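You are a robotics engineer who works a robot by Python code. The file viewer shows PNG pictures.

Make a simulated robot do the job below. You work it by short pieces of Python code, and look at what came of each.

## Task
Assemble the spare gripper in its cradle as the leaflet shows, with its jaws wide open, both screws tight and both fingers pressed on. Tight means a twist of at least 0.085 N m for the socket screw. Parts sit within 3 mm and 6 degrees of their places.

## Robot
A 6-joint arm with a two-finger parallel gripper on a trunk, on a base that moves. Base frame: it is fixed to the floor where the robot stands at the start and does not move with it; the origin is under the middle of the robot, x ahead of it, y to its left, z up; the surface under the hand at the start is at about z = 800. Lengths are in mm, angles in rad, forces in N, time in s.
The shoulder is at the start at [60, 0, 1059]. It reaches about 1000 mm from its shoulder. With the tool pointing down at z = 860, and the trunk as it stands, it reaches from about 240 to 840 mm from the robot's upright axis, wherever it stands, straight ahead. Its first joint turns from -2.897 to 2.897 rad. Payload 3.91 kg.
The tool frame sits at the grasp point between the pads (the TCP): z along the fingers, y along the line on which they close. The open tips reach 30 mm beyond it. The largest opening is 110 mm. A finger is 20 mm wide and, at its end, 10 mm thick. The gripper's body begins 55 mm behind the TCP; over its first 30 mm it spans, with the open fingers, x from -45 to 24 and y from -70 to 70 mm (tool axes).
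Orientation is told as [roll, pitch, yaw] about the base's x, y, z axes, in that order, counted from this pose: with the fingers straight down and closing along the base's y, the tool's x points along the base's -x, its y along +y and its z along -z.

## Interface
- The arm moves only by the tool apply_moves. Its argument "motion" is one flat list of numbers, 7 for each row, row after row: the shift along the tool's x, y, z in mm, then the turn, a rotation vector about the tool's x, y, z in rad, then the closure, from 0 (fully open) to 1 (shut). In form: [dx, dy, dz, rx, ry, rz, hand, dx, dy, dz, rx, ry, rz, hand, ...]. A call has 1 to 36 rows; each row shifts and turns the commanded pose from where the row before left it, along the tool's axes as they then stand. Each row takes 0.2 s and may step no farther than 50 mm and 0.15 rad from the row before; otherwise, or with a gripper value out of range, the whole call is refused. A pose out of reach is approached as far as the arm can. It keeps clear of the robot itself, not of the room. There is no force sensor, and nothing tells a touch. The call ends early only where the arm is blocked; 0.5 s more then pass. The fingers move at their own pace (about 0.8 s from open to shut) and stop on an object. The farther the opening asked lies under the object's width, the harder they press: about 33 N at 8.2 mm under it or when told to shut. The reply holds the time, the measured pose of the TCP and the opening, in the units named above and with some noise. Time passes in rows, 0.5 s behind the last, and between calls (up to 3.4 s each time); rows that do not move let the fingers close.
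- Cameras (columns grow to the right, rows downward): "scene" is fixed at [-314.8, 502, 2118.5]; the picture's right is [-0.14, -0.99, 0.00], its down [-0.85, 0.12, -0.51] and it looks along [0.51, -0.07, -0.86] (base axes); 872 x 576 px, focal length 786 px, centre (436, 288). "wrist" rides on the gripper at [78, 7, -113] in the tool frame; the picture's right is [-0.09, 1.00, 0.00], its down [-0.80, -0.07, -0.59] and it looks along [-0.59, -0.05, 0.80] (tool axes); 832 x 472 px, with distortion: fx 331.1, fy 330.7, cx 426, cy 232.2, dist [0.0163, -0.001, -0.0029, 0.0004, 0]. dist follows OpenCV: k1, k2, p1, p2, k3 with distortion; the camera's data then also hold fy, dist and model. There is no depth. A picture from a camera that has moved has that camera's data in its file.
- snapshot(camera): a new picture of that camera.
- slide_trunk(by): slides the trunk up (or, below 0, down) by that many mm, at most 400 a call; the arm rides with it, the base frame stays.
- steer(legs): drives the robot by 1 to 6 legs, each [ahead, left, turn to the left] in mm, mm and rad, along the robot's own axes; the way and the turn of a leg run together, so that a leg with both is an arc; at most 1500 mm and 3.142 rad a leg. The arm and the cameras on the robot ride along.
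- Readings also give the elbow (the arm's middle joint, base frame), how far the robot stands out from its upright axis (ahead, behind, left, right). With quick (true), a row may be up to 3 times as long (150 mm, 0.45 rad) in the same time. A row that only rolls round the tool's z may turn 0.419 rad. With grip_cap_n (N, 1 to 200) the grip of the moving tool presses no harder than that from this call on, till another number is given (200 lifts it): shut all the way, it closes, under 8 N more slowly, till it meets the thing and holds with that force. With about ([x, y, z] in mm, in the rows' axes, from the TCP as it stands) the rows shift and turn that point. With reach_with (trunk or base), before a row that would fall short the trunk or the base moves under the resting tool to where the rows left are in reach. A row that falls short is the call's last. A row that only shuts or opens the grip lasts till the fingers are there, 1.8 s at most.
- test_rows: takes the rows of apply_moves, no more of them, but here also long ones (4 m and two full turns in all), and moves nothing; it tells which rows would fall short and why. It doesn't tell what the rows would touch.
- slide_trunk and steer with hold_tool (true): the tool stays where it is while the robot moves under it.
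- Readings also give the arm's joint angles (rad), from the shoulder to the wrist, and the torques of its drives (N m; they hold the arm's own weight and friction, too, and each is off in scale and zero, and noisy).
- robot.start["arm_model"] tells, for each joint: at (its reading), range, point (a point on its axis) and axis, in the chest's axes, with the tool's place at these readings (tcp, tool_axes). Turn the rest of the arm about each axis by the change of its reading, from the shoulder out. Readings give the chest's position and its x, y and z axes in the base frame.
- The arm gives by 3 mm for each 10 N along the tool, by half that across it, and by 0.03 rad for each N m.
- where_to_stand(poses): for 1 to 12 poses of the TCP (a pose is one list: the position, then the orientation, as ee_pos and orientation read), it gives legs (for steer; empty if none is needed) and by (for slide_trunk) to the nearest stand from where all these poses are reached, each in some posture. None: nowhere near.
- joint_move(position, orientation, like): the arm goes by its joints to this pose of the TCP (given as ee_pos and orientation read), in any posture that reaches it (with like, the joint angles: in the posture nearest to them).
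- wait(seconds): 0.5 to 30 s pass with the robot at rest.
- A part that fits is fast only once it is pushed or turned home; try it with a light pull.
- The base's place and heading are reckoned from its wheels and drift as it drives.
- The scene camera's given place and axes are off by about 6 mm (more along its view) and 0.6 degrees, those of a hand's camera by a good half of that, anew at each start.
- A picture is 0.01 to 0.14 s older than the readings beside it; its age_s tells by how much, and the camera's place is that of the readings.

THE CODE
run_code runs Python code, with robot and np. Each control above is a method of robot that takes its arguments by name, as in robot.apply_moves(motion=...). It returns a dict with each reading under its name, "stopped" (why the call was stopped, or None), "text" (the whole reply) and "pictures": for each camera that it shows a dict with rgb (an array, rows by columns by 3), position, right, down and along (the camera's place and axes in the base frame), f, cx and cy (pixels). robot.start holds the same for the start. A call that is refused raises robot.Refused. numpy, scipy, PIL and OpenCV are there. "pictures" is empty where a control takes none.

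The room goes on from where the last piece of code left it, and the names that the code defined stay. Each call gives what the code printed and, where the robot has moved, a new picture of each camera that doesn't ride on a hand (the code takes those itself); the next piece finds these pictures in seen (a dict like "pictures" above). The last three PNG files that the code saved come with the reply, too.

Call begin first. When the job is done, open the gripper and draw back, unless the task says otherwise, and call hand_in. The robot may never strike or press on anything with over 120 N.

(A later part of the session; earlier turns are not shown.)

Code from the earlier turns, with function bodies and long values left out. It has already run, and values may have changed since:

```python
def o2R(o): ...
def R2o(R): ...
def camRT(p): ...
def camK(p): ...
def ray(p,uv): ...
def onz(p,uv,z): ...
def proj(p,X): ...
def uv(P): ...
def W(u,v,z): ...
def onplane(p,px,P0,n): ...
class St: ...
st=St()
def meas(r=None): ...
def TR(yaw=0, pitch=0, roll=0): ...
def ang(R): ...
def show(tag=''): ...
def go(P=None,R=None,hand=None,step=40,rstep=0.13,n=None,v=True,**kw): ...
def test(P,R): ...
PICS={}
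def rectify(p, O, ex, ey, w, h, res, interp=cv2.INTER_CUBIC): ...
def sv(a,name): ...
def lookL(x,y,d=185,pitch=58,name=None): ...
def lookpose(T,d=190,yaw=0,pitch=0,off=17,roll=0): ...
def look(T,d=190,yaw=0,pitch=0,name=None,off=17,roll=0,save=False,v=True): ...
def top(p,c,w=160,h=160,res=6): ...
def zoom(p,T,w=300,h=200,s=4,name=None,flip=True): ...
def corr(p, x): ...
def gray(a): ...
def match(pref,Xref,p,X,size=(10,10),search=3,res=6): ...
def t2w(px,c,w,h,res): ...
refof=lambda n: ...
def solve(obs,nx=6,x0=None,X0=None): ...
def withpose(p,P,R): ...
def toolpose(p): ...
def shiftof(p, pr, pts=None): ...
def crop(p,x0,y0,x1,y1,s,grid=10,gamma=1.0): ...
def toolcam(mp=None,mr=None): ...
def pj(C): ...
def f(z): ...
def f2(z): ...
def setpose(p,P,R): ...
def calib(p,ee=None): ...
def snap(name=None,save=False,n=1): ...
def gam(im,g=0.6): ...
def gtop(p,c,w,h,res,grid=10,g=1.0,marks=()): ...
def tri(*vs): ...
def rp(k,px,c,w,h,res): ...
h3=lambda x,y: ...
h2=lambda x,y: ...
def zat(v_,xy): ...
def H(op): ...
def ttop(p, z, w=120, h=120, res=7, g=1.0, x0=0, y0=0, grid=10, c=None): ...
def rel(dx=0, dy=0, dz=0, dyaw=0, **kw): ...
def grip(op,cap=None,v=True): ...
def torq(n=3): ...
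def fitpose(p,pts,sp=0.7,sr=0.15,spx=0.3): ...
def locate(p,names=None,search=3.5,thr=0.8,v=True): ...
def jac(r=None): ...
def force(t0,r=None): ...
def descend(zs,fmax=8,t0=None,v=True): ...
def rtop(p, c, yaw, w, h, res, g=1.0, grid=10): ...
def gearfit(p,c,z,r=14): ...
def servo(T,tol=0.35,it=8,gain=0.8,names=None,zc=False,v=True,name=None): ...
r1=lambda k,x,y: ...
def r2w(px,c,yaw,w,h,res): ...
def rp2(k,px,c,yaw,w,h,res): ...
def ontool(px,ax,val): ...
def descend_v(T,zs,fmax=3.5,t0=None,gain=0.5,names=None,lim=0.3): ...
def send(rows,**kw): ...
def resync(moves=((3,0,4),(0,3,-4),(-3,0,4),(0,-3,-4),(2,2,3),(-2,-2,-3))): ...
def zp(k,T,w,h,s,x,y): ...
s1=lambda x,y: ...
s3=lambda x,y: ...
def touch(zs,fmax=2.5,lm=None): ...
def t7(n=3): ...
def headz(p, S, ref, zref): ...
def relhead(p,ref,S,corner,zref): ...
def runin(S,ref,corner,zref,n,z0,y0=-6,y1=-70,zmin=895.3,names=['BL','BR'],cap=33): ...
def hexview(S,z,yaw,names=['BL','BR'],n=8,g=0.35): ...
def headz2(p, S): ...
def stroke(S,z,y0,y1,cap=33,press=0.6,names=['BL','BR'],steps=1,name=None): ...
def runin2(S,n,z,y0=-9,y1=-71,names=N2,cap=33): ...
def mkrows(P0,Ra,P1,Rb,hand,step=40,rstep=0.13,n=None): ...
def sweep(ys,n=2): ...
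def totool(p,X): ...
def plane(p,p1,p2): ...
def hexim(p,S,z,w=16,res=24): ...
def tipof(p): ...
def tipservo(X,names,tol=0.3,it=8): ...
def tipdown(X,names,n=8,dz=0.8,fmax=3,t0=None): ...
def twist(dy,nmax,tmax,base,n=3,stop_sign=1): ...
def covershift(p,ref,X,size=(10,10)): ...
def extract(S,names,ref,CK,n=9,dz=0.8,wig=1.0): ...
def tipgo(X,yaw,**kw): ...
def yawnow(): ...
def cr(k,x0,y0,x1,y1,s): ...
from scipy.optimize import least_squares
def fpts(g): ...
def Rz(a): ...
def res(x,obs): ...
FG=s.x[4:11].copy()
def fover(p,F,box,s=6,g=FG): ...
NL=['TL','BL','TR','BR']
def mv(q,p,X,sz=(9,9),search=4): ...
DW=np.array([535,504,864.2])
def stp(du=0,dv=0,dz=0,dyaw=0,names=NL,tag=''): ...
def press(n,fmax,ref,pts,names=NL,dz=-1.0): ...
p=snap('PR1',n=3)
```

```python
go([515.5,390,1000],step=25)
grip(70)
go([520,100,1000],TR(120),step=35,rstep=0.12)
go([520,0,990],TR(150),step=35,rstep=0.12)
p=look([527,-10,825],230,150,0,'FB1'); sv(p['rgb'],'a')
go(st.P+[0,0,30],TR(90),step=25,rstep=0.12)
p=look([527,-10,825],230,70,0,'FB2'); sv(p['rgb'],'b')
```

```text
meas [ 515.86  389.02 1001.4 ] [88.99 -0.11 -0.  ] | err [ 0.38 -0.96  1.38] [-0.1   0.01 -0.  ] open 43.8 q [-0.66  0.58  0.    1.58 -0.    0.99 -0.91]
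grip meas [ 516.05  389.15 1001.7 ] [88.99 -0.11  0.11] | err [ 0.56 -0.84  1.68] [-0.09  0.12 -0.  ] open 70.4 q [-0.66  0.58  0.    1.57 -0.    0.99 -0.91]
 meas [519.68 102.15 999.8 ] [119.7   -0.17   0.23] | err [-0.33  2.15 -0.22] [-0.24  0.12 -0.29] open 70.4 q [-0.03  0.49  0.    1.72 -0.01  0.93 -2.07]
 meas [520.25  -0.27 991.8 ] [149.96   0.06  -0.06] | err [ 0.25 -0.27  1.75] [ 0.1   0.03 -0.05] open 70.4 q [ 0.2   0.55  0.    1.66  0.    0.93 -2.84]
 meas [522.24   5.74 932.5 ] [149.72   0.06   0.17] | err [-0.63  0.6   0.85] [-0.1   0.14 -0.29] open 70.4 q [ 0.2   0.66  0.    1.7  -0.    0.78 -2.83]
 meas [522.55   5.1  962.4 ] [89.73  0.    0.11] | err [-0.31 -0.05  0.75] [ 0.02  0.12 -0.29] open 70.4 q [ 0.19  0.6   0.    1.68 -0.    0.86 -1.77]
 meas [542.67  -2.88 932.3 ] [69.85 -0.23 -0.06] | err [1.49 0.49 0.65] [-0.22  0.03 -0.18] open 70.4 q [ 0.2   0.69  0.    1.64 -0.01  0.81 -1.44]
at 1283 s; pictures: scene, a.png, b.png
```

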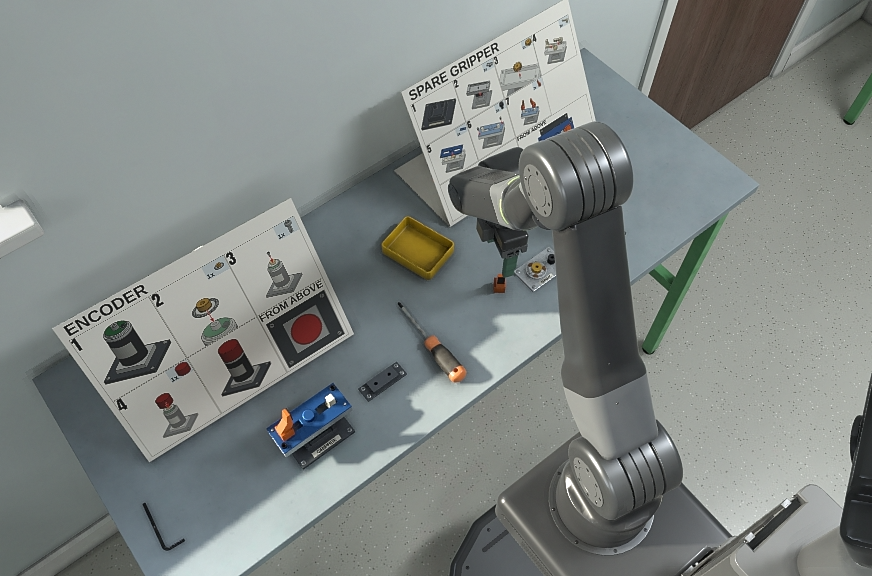

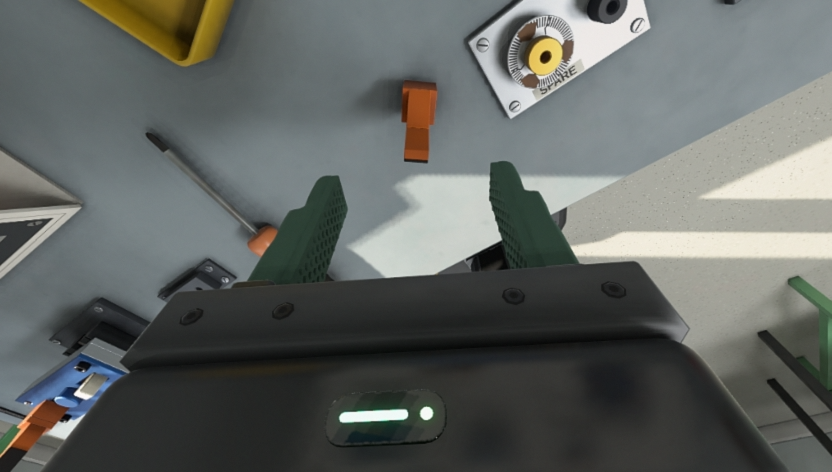

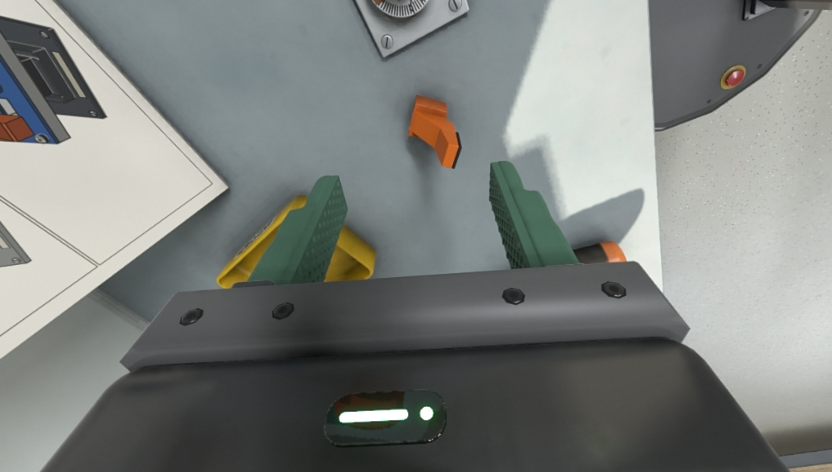

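```python
sv(crop(PICS['FB1'],385,70,455,170,9),'a')
sv(crop(PICS['FB2'],395,85,475,175,9),'b')
print([j['range'] for j in robot.start['arm_model']['joints']] if 'joints' in robot.start['arm_model'] else robot.start['arm_model'])
```

```text
{'at': [-0.32079, 0.42062, 0.0, 1.54357, 0.0, 1.1774, 0.32079], 'range': [[-2.86234, 2.86234], [-1.46608, 2.05949], [0.0, 0.0], [0.03491, 2.6529], [-2.86234, 2.86234], [-2.00713, 2.00713], [-3.00197, 3.00197]], 'point': [[59.3, -0.3, -179.8], [59.1, -0.4, 0.2], [109.0, 16.2, 118.0], [182.1, 40.4, 413.2], [265.0, 68.0, 322.9], [500.2, 77.5, 229.3], [500.2, 77.5, 159.3]], 'axis': [[0.0008, 0.0004, -1.0], [-0.3153, 0.949, 0.0001], [0.0, 0.0, 0.0], [-0.3153, 0.949, 0.0001], [0.8768, 0.2913, -0.3826], [-0.3153, 0.949, 0.0], [0.0009, 0.0003, -1.0]], 'slides': [False, False, False, False, False, False, False], 'tcp': [500.3, 77.6, 24.3], 'tool_axes': [[-1.0, 0.0, -0.0009], [0.0, 1.0, 0.0003], [0.0009, 0.0003, -1.0]]}
at 1283 s; pictures: a.png, b.png
```

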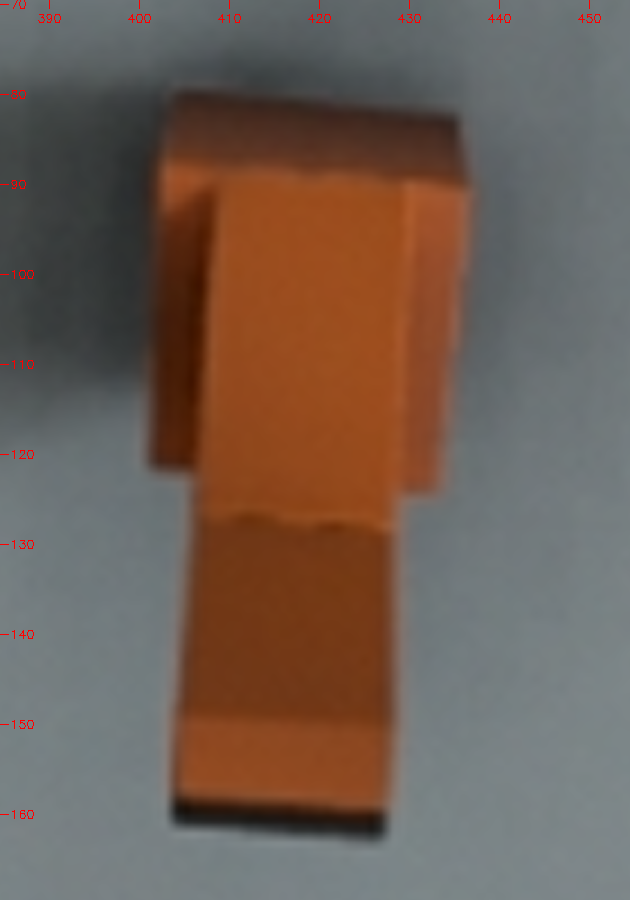

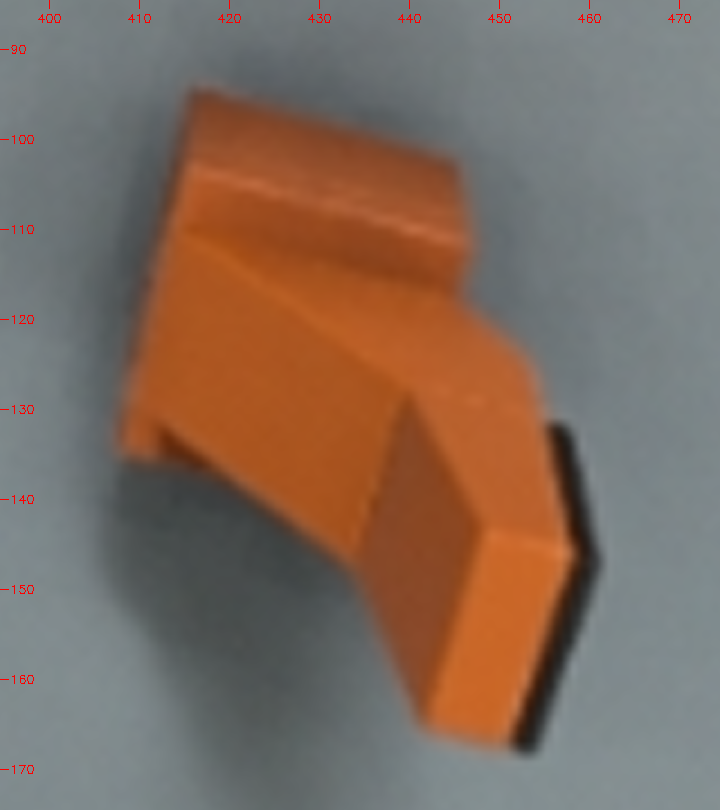

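```python
obsB={'FB1':{'tb-':(402.3,87.5),'tb+':(436.7,90.2),'tf-':(401,121.7),'tf+':(433.3,124.3),'bb-':(403.8,79.6),'bb+':(435.3,82.3),'Tb-':(404.3,149),'Tb+':(428.2,150.5),'Tf-':(403.8,157.8),'Tf+':(427.5,159.6)},
'FB2':{'tb+':(415.5,102.8),'tf+':(447,111.3),'tb-':(407.5,135),'bb+':(416,94.3),'bf+':(445.3,102.2),'Tb+':(448,143),'Tb-':(441.2,165),'Tf+':(458.3,145.8),'Tf-':(451,167.7)}}
s2=least_squares(res,[527,-10,799.3,143]+list(FG)+[0]*6,args=(obsB,))
print(s2.x, np.sqrt(np.mean(s2.fun**2)))
FBp=s2.x[:4].copy()
grip(32)
go([FBp[0],FBp[1],935],TR(FBp[3]),step=20,rstep=0.12)
go([FBp[0],FBp[1],903],step=15)
p=snap('FB3',n=2); sv(ttop(p,820.1,70,70,10),'a'); sv(p['rgb'],'b')
```

```text
[534.25  -3.9  799.3  140.2   10.97  10.84  21.36   6.85  10.27  16.03  67.24  -0.03   0.11   0.34   0.03  -0.11  -0.34] 0.1802988507078166
grip meas [541.63  -3.66 932.4 ] [69.85 -0.23  0.  ] | err [ 0.45 -0.3   0.75] [-0.2   0.08 -0.18] open 32.0 q [ 0.2   0.69  0.    1.64 -0.01  0.81 -1.44]
 meas [534.65  -4.35 934.7 ] [140.21   0.06   0.11] | err [ 0.4  -0.41 -0.25] [-0.03  0.12 -0.  ] open 32.0 q [ 0.21  0.68  0.    1.65 -0.    0.81 -2.68]
 meas [533.21  -3.63 903.2 ] [140.1   -0.     0.23] | err [-1.04  0.32  0.25] [-0.16  0.15 -0.12] open 32.0 q [ 0.21  0.74  0.    1.67 -0.    0.73 -2.67]
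at 1287 s; pictures: scene, a.png, b.png
```

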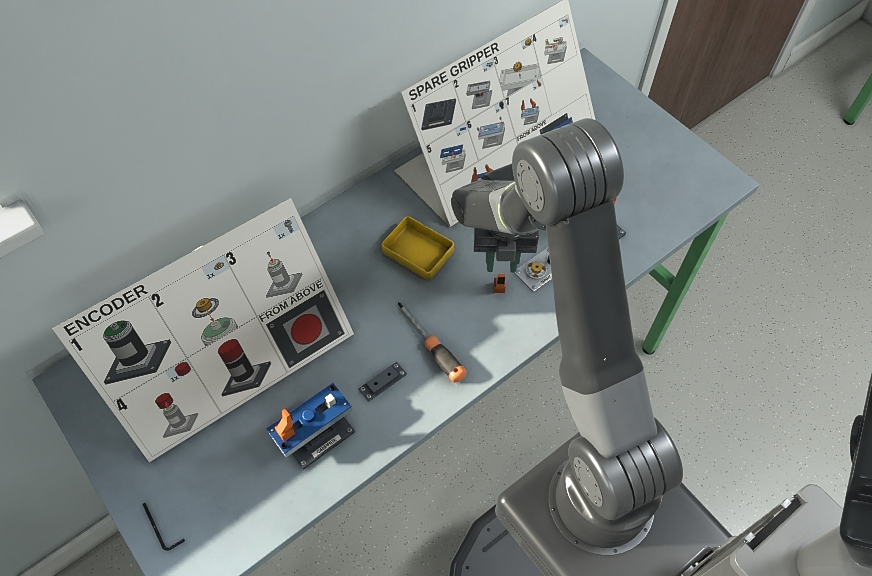

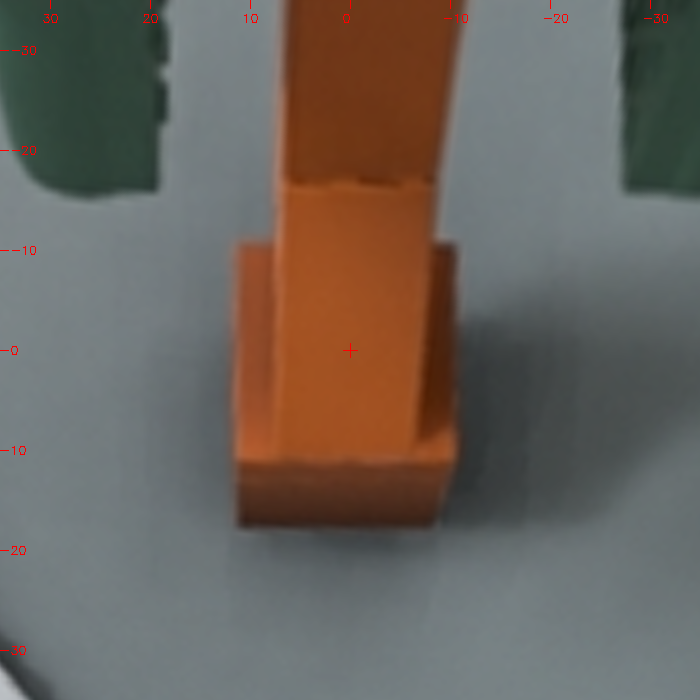

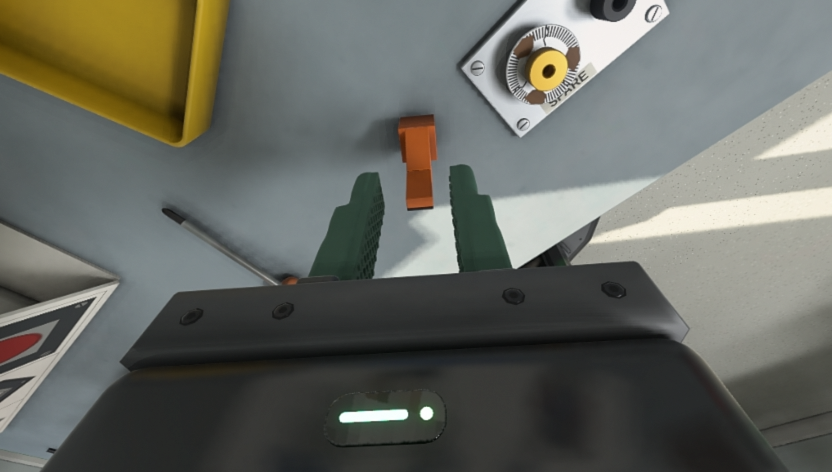

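```python
rel(dy=0.3,step=5)
grip(27)
go([st.P[0],st.P[1],875],step=15)
go([st.P[0],st.P[1],855],step=10)
p=snap('FB4',n=2); sv(ttop(p,820.1,70,70,10),'a'); print(p['P'],ang(p['R']))
```

```text
meas [533.3   -3.68 903.3 ] [140.1   -0.     0.11] | err [-0.76  0.5   0.35] [-0.07  0.08 -0.12] open 32.0 q [ 0.21  0.74  0.    1.67 -0.    0.73 -2.67]
grip meas [533.32  -4.04 903.7 ] [140.1    0.06   0.23] | err [-0.73  0.14  0.75] [-0.12  0.2  -0.12] open 27.1 q [ 0.21  0.74  0.    1.67  0.    0.74 -2.67]
 meas [533.01  -3.98 875.1 ] [140.1    0.17   0.11] | err [-1.05  0.22  0.15] [ 0.04  0.21 -0.12] open 27.1 q [ 0.21  0.8   0.    1.67  0.    0.67 -2.67]
 meas [533.25  -3.77 855.8 ] [140.1    0.11   0.11] | err [-0.81  0.43  0.85] [ 0.    0.17 -0.12] open 27.1 q [ 0.21  0.84  0.    1.68 -0.    0.63 -2.67]
[533.3   -3.79 855.08] [140.13   0.13   0.07]
at 1290 s; pictures: scene, a.png
```

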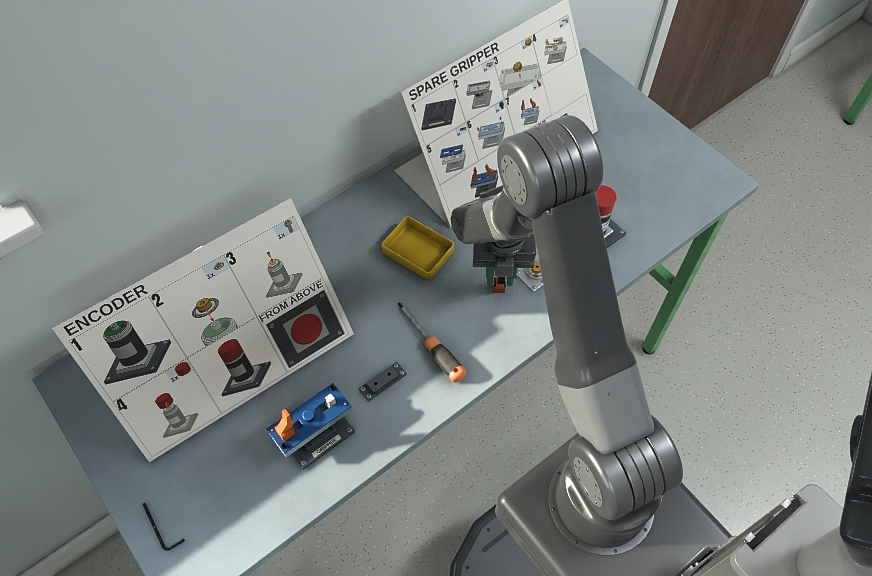

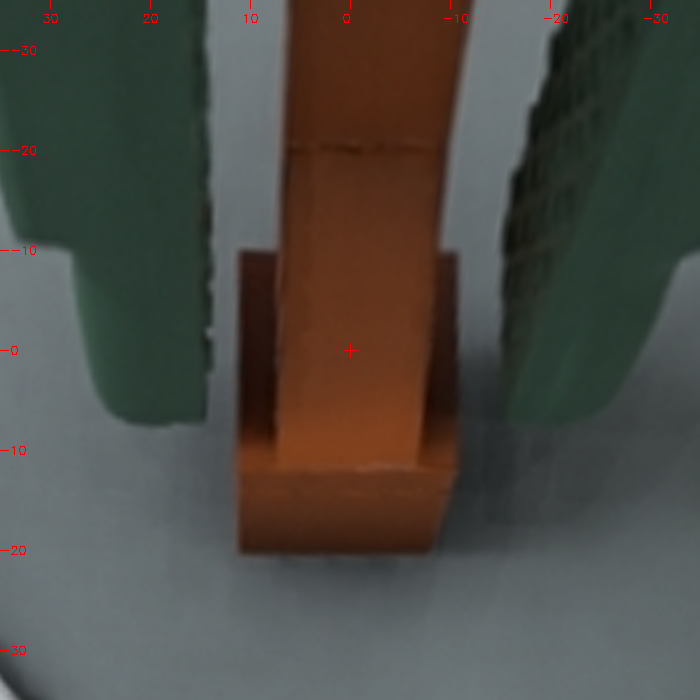

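```python
rel(dx=0.9,dy=0.1,dz=-2.0,step=5)
t0=torq(2)
grip(18,cap=5); grip(0,cap=5)
for zz in [852,851.2,850.4,849.6,848.8]:
    go([st.P[0],st.P[1],zz],v=False,step=5); F=force(t0); p=snap('last'); print(zz,p['P'],F,st.last['opening'])
    if F[2]>8: break
go([st.P[0],st.P[1],850.6],v=False,step=5)
grip(0,cap=200)
p0=snap('FB5',n=2); print(p0['P'],force(t0))
go(st.P+[0,0,8],step=4)
go(st.P+[0,0,60],step=20)
p=snap('FB6',n=3)
pa=PICS['FA6']
sv(np.hstack([crop(pa,370,130,460,280,6),crop(p,370,130,460,280,6)]),'a')
sv(np.hstack([ttop(pa,pa['P'][2]-52.3,50,50,12),ttop(p,p['P'][2]-52.3,50,50,12)]),'b')
```

```text
meas [535.16  -5.46 854.1 ] [140.1    0.11   0.11] | err [ 0.47 -0.6   1.15] [ 0.    0.17 -0.12] open 27.1 q [ 0.21  0.85  0.    1.67  0.    0.62 -2.67]
grip meas [534.56  -5.69 853.7 ] [140.1    0.17   0.23] | err [-0.12 -0.83  0.75] [-0.05  0.28 -0.12] open 17.5 q [ 0.21  0.85  0.    1.67 -0.    0.62 -2.67]
grip meas [535.46  -5.74 854.2 ] [140.1   -0.17   0.17] | err [ 0.77 -0.89  1.25] [-0.22 -0.02 -0.12] open 13.8 q [ 0.21  0.84  0.    1.68 -0.01  0.62 -2.67]
852 [535.31  -4.8  853.05] [-0.48 -0.36  3.34] 13.8
851.2 [535.25  -4.79 852.74] [0.24 1.87 6.54] 13.8
850.4 [535.23  -4.83 852.44] [-1.82 -1.48  9.44] 13.8
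grip meas [535.46  -5.74 854.1 ] [140.1   -0.17   0.17] | err [ 0.77 -0.89  3.55] [-0.22 -0.02 -0.12] open 13.2 q [ 0.21  0.85  0.    1.67 -0.01  0.62 -2.67]
[535.28  -4.81 852.49] [-1.22 -0.87  8.11]
 meas [532.83  -4.1  859.8 ] [140.1   -0.06   0.17] | err [-1.86  0.75  1.25] [-0.15  0.07 -0.12] open 13.2 q [ 0.21  0.83  0.    1.67 -0.01  0.63 -2.67]
 meas [533.29  -3.91 920.1 ] [140.1   -0.17   0.17] | err [-1.4   0.93  1.55] [-0.22 -0.02 -0.12] open 13.2 q [ 0.21  0.71  0.    1.66 -0.01  0.77 -2.67]
at 1299 s; pictures: scene, a.png, b.png
```

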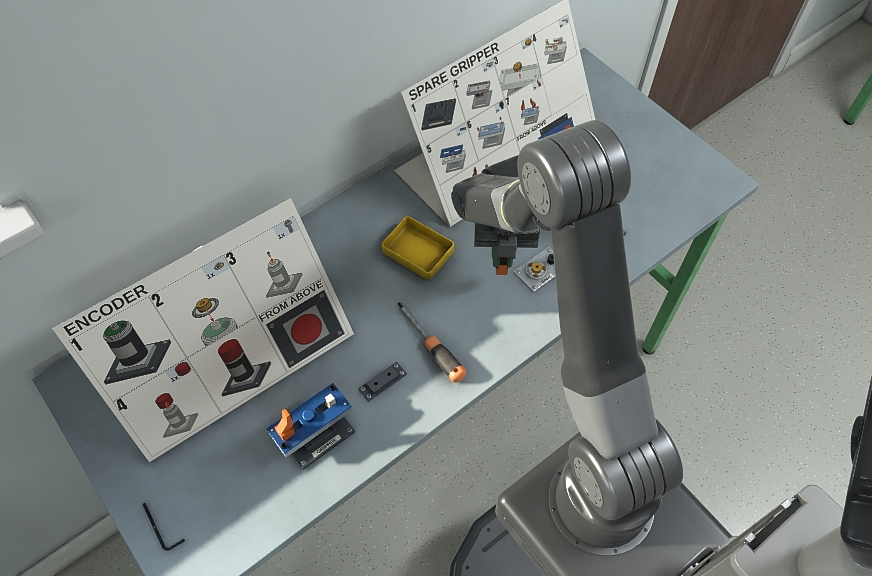

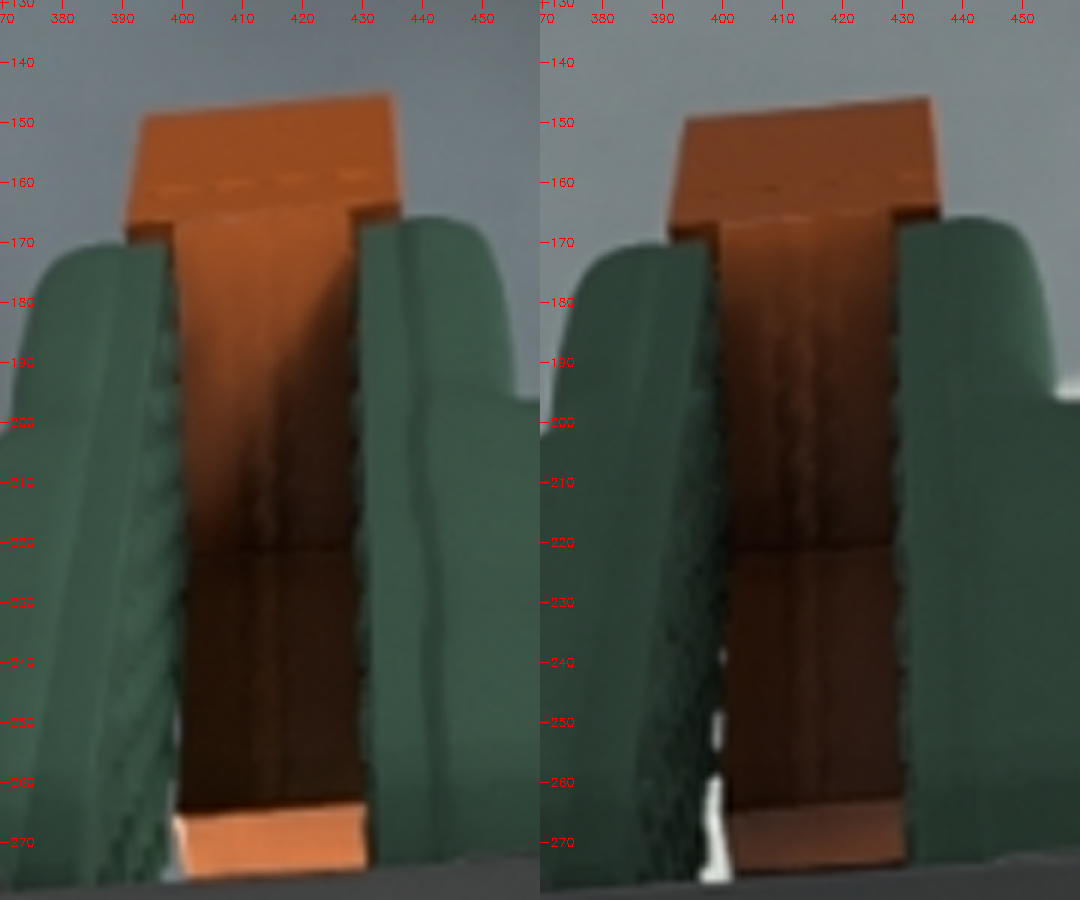

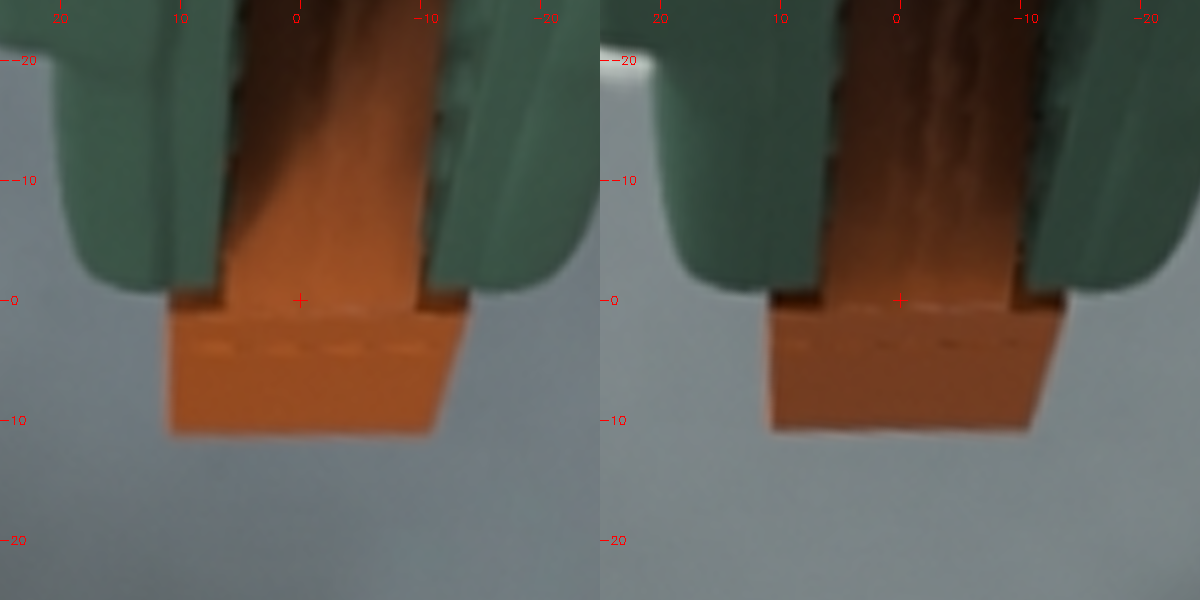

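```python
FB_=np.array([0.2,0,53.0])
go([530,0,1010],step=25)
go([515,300,1010],TR(89.5),step=30,rstep=0.1)
go([514.9,398.0,1000],step=25)
go([514.9,398.0,968],step=15)
NR=['BR','TR','hs1','hs2']
p=snap('PR2',n=3); locate(p,NR); sv(ttop(p,881.5,60,60,14,grid=5),'a'); sv(gtop(p,[516,396,881.5],50,50,14,grid=5),'b')
```

```text
meas [ 529.17    0.56 1012.6 ] [140.1   -0.06   0.17] | err [-0.8   0.54  2.55] [-0.15  0.07 -0.12] open 13.2 q [ 0.2   0.53  0.    1.61 -0.01  0.99 -2.66]
 meas [ 515.1   301.25 1007.1 ] [89.45 -0.34 -0.11] | err [ 0.08  1.29 -2.85] [-0.33 -0.11 -0.06] open 13.2 q [-0.49  0.5   0.    1.68 -0.01  0.96 -1.08]
 meas [ 514.3   400.68 1000.9 ] [89.45 -0.34 -0.11] | err [-0.56  2.72  0.88] [-0.33 -0.11 -0.06] open 13.2 q [-0.68  0.59  0.    1.56 -0.01  0.99 -0.9 ]
 meas [515.14 399.73 967.1 ] [89.45 -0.34 -0.11] | err [ 0.27  1.78 -0.92] [-0.33 -0.11 -0.06] open 13.2 q [-0.68  0.64  0.    1.59 -0.01  0.91 -0.9 ]
locate [('BR', 0.94), ('TR', 0.84)] shift [ 0.43  0.06 -0.09] res [-0.1 -0.   0.   0. ] -> P [515.21 399.33 967.16] [89.48 -0.21 -0.15] P-cmd [ 0.35  1.38 -0.86]
at 1306 s; pictures: scene, a.png, b.png
```

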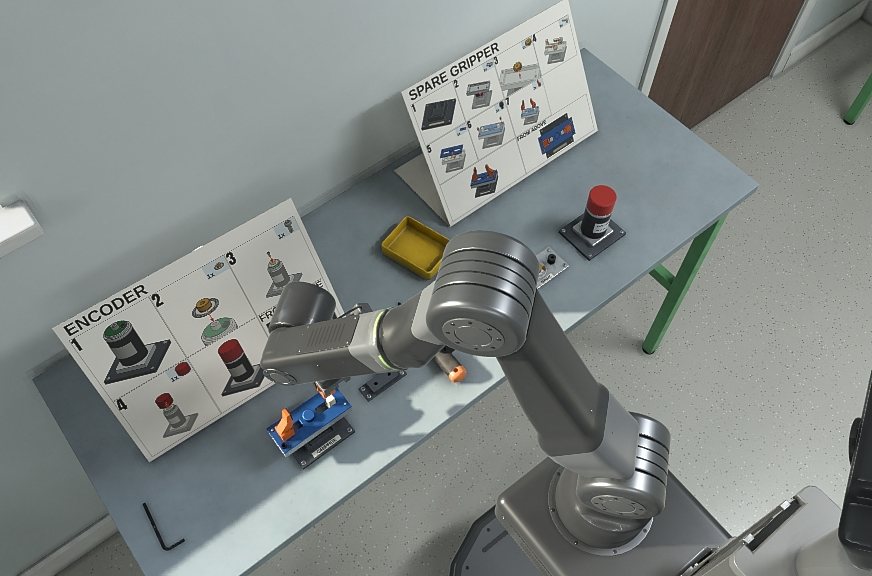

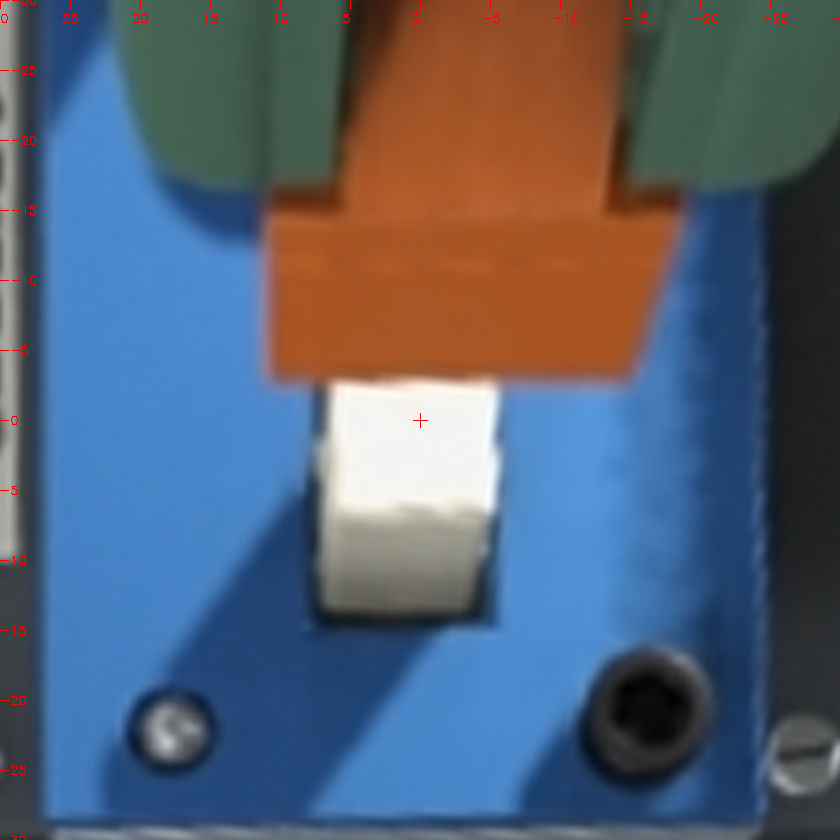

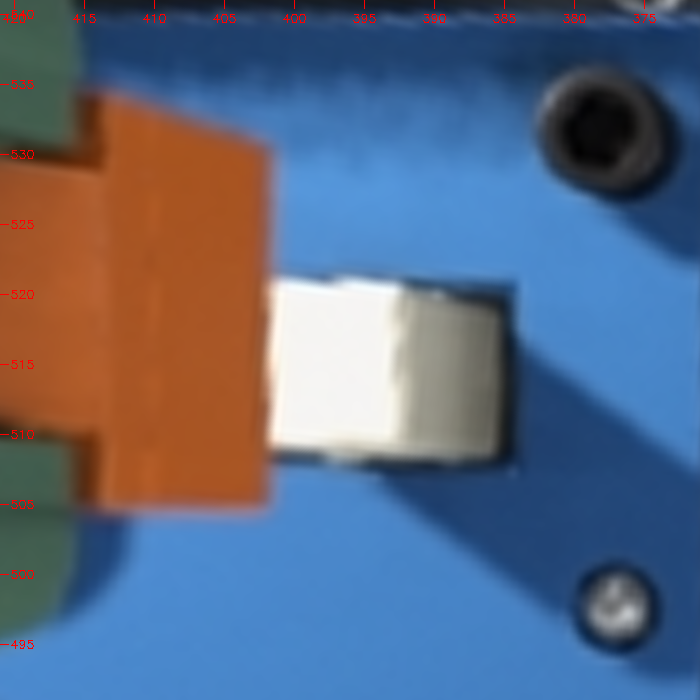

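```python
go([st.P[0]-0.2,st.P[1]-0.8,941],step=10)
p=snap('last'); locate(p,NR); off=(p['R']@FB_); print(off)
TT=np.array([515.0,398.2])-off[:2]
p=servo([TT[0],TT[1],940],names=NR,tol=0.3,name='PR3')
print(p['P']+p['R']@FB_)
sv(ttop(p,881.5,60,60,14,grid=5),'a')
t0=torq(2)
descend_v(TT,[938,936.5,935.5,934.5,933.5,932.5,931.5,930.5,929],fmax=4,t0=t0,names=NR)
sv(gtop(PICS['last'],[516,392,864.2],40,50,16,grid=5),'b')
```

```text
meas [513.26 397.7  938.5 ] [89.45 -0.34 -0.11] | err [-1.4   0.55 -2.52] [-0.33 -0.11 -0.06] open 13.2 q [-0.68  0.69  0.    1.62 -0.01  0.84 -0.9 ]
locate [('BR', 0.93), ('TR', 0.81)] shift [ 0.09  0.12 -0.08] res [-0.1 -0.   0.   0. ] -> P [514.46 397.92 939.4 ] [89.5  -0.2  -0.09] P-cmd [-0.2   0.78 -1.62]
[  0.08  -0.39 -53.  ]
 servo 0 e [0.45 0.66 0.59] [89.5  -0.2  -0.09] 
 servo 1 e [-0.58 -0.04 -0.62] [89.46 -0.13 -0.08] 
 servo 2 e [ 0.62 -0.14 -0.88] [89.43 -0.21 -0.05] 
 servo 3 e [-0.2   0.05 -0.39] [89.45 -0.16 -0.05] 
[515.16 398.19 887.39]
z cmd 938.0 true 937.8 e [-0.14 -0.07] F [ 0.41 -0.01  0.04]
z cmd 936.5 true 935.3 e [ 0.03 -0.15] F [-0.19 -0.1   0.23]
z cmd 935.5 true 934.7 e [-0.11  0.06] F [-0.51 -0.24  0.07]
z cmd 934.5 true 934.1 e [-0.25 -0.05] F [-0.4  -0.72  1.15]
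z cmd 933.5 true 933.3 e [0.21 0.49] F [0.27 0.39 0.05]
z cmd 932.5 true 932.9 e [0.2  0.49] F [-1.16 -0.48  2.82]
z cmd 931.5 true 930.9 e [-0.59 -0.25] F [ 0.13 -0.37 -0.25]
z cmd 930.5 true 930.4 e [-0.31  0.16] F [ 0.02  0.44 -0.14]
z cmd 929.0 true 929.4 e [-0.4   0.09] F [-0.26 -0.16 -0.16]
at 1313 s; pictures: scene, a.png, b.png
```

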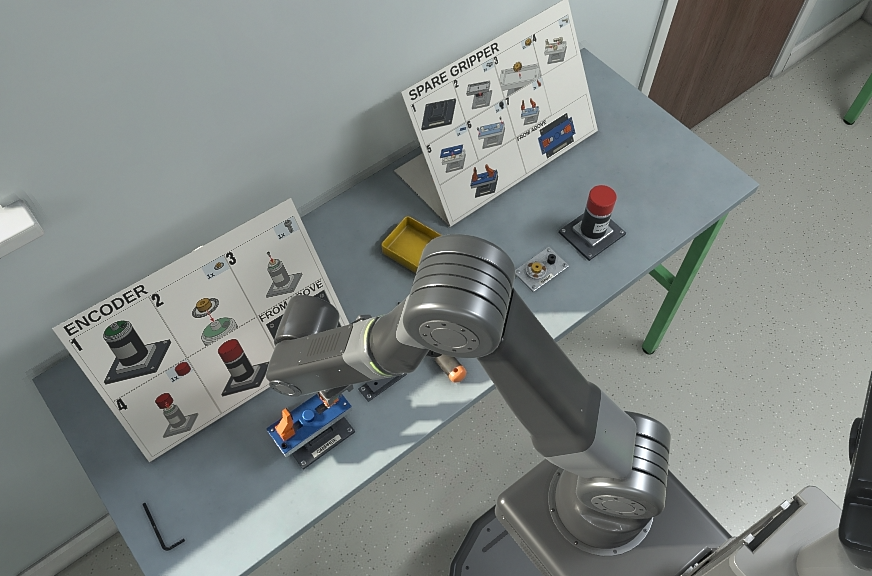

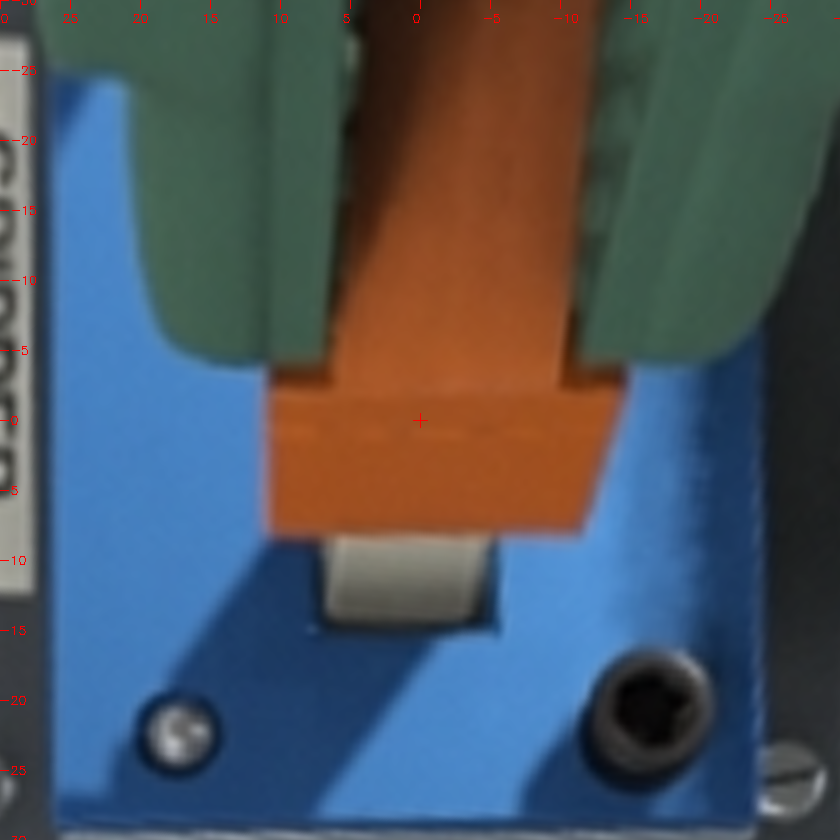

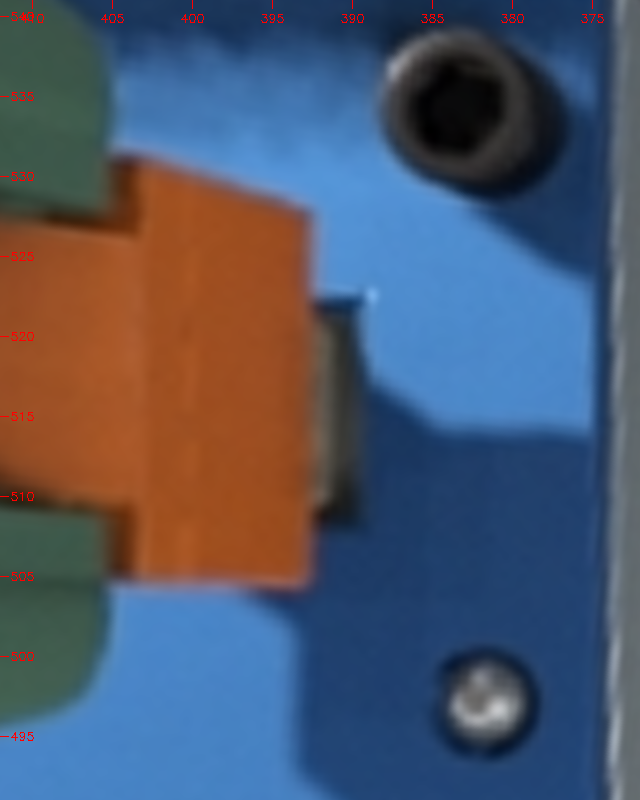

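```python
descend_v(TT+[0.15,0],[927.5,926,924.5,923,921.5,920,919,918,917.3],fmax=3.5,t0=t0,names=NR)
PICS['PR4']=PICS['last']
sv(gtop(PICS['last'],[516,392,864.2],40,50,16,grid=5),'a')
```

```text
z cmd 927.5 true 927.5 e [-0.27 -0.33] F [-0.07  0.34 -0.26]
z cmd 926.0 true 925.4 e [-0.04  0.27] F [ 0.2   0.47 -0.14]
z cmd 924.5 true 923.9 e [-0.02  0.02] F [-0.05 -0.2  -0.05]
z cmd 923.0 true 923.2 e [ 0.46 -0.6 ] F [ 0.88 -0.05 -0.44]
z cmd 921.5 true 921.1 e [-0.61 -0.1 ] F [ 0.81  0.38 -0.45]
z cmd 920.0 true 919.0 e [-0.03  0.35] F [ 0.01  0.75 -0.07]
z cmd 919.0 true 918.4 e [-0.01  0.27] F [ 0.61  0.42 -1.8 ]
z cmd 918.0 true 918.0 e [ 0.19 -0.33] F [ 1.77 -0.51  0.44]
z cmd 917.3 true 917.9 e [ 0.25 -0.31] F [ 0.01 -1.03  6.09]
contact
at 1318 s; pictures: scene, a.png
```

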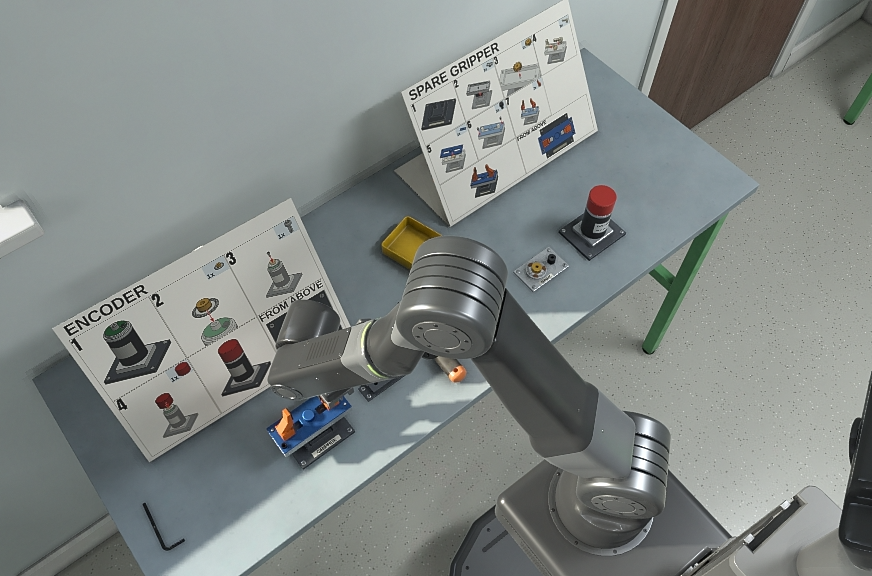

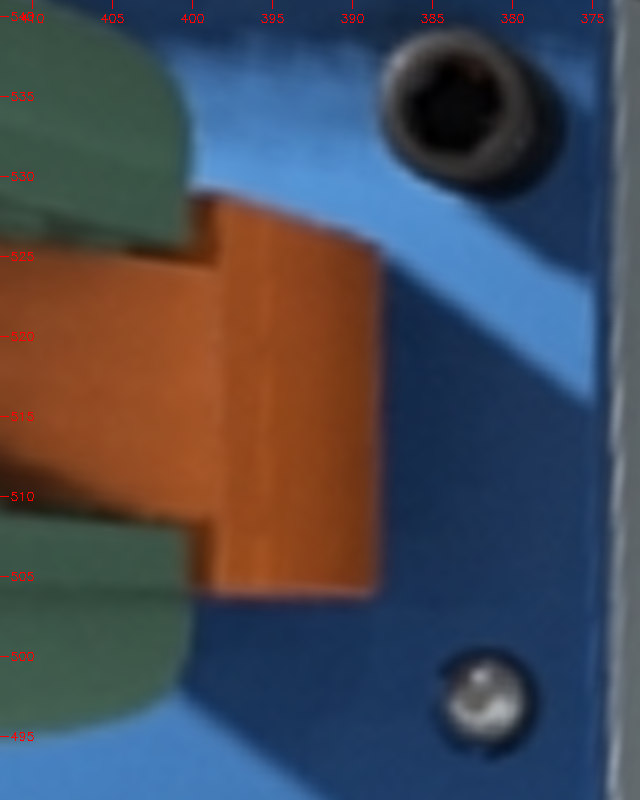

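```python
DW2=np.array([497.3,381.7,864.2]); SC2=np.array([533.3,381,869])
p=press(7,20,'PR4',[DW2,SC2],names=NR)
go([st.P[0],st.P[1],918.2],step=3,v=False)
print('-- pull')
p=press(1,50,'PR4',[DW2,SC2],dz=0,names=NR); PICS['PR5']=p
for i in range(7):
    p=press(1,50,'PR5',[DW2,SC2],dz=0.6,names=NR)
    if force(t0)[2]<-5 or mv(PICS['PR5'],p,DW2,(10,10))[0][1]>0.7: break
PICS['PR6']=p
go([st.P[0],st.P[1],918.2],step=2,v=False)
p2=press(1,50,'PR5',[DW2,SC2],dz=0,names=NR)
sv(np.hstack([crop(PICS['PR5'],340,95,500,200,4),crop(p,340,95,500,200,4)]),'a')
```

```text
cmd 916.3 meas 918.6 P [514.89 398.62 917.72] F [1.26 1.41 5.6 ] ang [89.53 -0.03 -0.2 ] [array([ 0.11, -0.15]), array([ 0.01, -0.2 ])]
cmd 915.3 meas 918.5 P [514.91 398.6  917.59] F [ 0.04 -0.53  9.51] ang [89.54 -0.01 -0.17] [array([ 0.1, -0.2]), array([-0.01, -0.24])]
cmd 914.3 meas 918.5 P [514.92 398.63 917.45] F [-0.75 -1.04 12.29] ang [89.55 -0.01 -0.16] [array([ 0.07, -0.23]), array([-0.06, -0.26])]
cmd 913.3 meas 918.5 P [514.95 398.65 917.27] F [ 0.53 -0.19  9.95] ang [89.55 -0.01 -0.16] [array([ 0.12, -0.29]), array([-0.07, -0.32])]
cmd 912.3 meas 918.5 P [514.95 398.65 917.15] F [-0.34 -0.87 14.19] ang [89.55 -0.   -0.17] [array([ 0.14, -0.33]), array([-0.08, -0.37])]
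cmd 911.3 meas 918.5 P [514.92 398.65 916.99] F [-1.   -0.89 17.  ] ang [89.55  0.01 -0.21] [array([ 0.17, -0.39]), array([-0.12, -0.44])]
cmd 910.3 meas 918.3 P [514.85 398.24 916.8 ] F [ 0.98 -0.08 16.57] ang [89.52  0.21 -0.34] [array([ 0.24, -0.72]), array([-0.1 , -0.85])]
-- pull
cmd 918.2 meas 919.6 P [515.09 398.52 918.72] F [-0.07  0.47  2.58] ang [89.46 -0.11 -0.09] [array([ 0.09, -0.04]), array([ 0.21, -0.04])]
cmd 918.8 meas 919.5 P [515.11 398.47 918.89] F [0.51 0.79 1.44] ang [89.46 -0.11 -0.09] [array([-0.  ,  0.03]), array([0.04, 0.01])]
cmd 919.4 meas 919.6 P [515.11 398.42 919.16] F [ 1.08 -0.49 -2.12] ang [89.45 -0.12 -0.08] [array([-0.01,  0.08]), array([0.09, 0.08])]
cmd 920.0 meas 919.8 P [514.46 398.01 919.11] F [-0.29  0.53 -1.98] ang [89.53 -0.09 -0.11] [array([-0.19,  0.26]), array([-0.28,  0.26])]
cmd 920.6 meas 919.9 P [514.55 398.05 919.32] F [ 0.57  0.44 -4.65] ang [89.52 -0.1  -0.06] [array([-0.18,  0.36]), array([-0.22,  0.4 ])]
cmd 921.2 meas 920.0 P [514.64 398.24 919.59] F [ 0.07  0.36 -3.24] ang [89.56 -0.21 -0.03] [array([-0.11,  0.56]), array([-0.09,  0.63])]
cmd 921.8 meas 921.2 P [514.85 398.25 920.23] F [ 0.03 -0.91 -4.72] ang [89.53 -0.37 -0.01] [array([0.01, 0.7 ]), array([0.23, 1.  ])]
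cmd 922.4 meas 921.5 P [515.01 398.38 920.58] F [-1.19 -0.15 -5.85] ang [89.54 -0.42  0.03] [array([0.06, 0.93]), array([0.44, 1.38])]
cmd 918.2 meas 918.4 P [515.51 398.14 917.85] F [ 1.46  0.98 -0.91] ang [89.53 -0.1  -0.12] [array([ 1.04, -0.49]), array([ 0.83, -0.41])]
at 1325 s; pictures: scene, a.png
```

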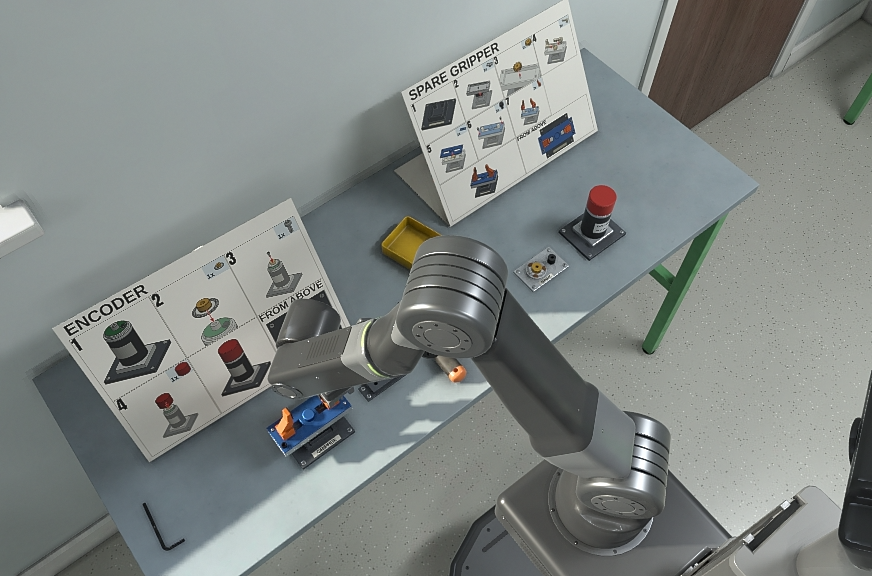

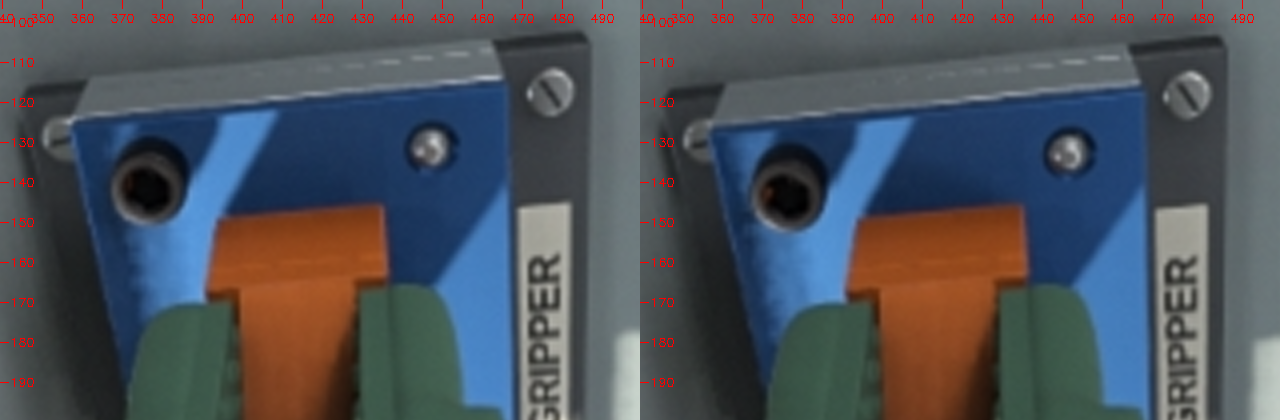

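```python
PICS['PR7']=p2
go([st.P[0],st.P[1],918.6],step=2,v=False)
for i in range(6):
    F,p=stp(0,-0.6,names=NR)
    m=mv(PICS['PR7'],p,DW2,(10,10))[0]; print('     housing',m)
    if F[1]>4 or m[1]<-0.7: break
sv(gtop(p,[516,392,864.2],40,50,16,grid=5),'a')
```

```text
cmd [514.66 396.74 918.62] bottom [515.55 397.76 864.94] F [1.31 0.75 0.17] yaw 89.53 tq7 -0.045
     housing [0.   0.01 0.  ]
 cmd [514.66 396.14 918.62] bottom [515.66 396.79 865.02] F [0.69 1.72 0.79] yaw 89.52 tq7 -0.055
     housing [-0.1   0.07  0.  ]
 cmd [514.65 395.54 918.62] bottom [515.57 396.6  865.01] F [1.58 1.6  0.83] yaw 89.50 tq7 0.015
     housing [-0.14  0.02  0.  ]
 cmd [514.65 394.94 918.62] bottom [515.46 396.33 865.5 ] F [2.22 2.52 1.21] yaw 89.48 tq7 -0.085
     housing [-0.1   0.17  0.  ]
 cmd [514.64 394.34 918.62] bottom [515.43 396.19 865.44] F [2.01 2.64 1.52] yaw 89.49 tq7 -0.015
     housing [-0.12  0.16  0.  ]
 cmd [514.64 393.74 918.62] bottom [515.01 395.4  865.56] F [2.86 2.91 1.28] yaw 89.50 tq7 0.015
     housing [-0.58  0.03  0.  ]
at 1328 s; pictures: scene, a.png
```

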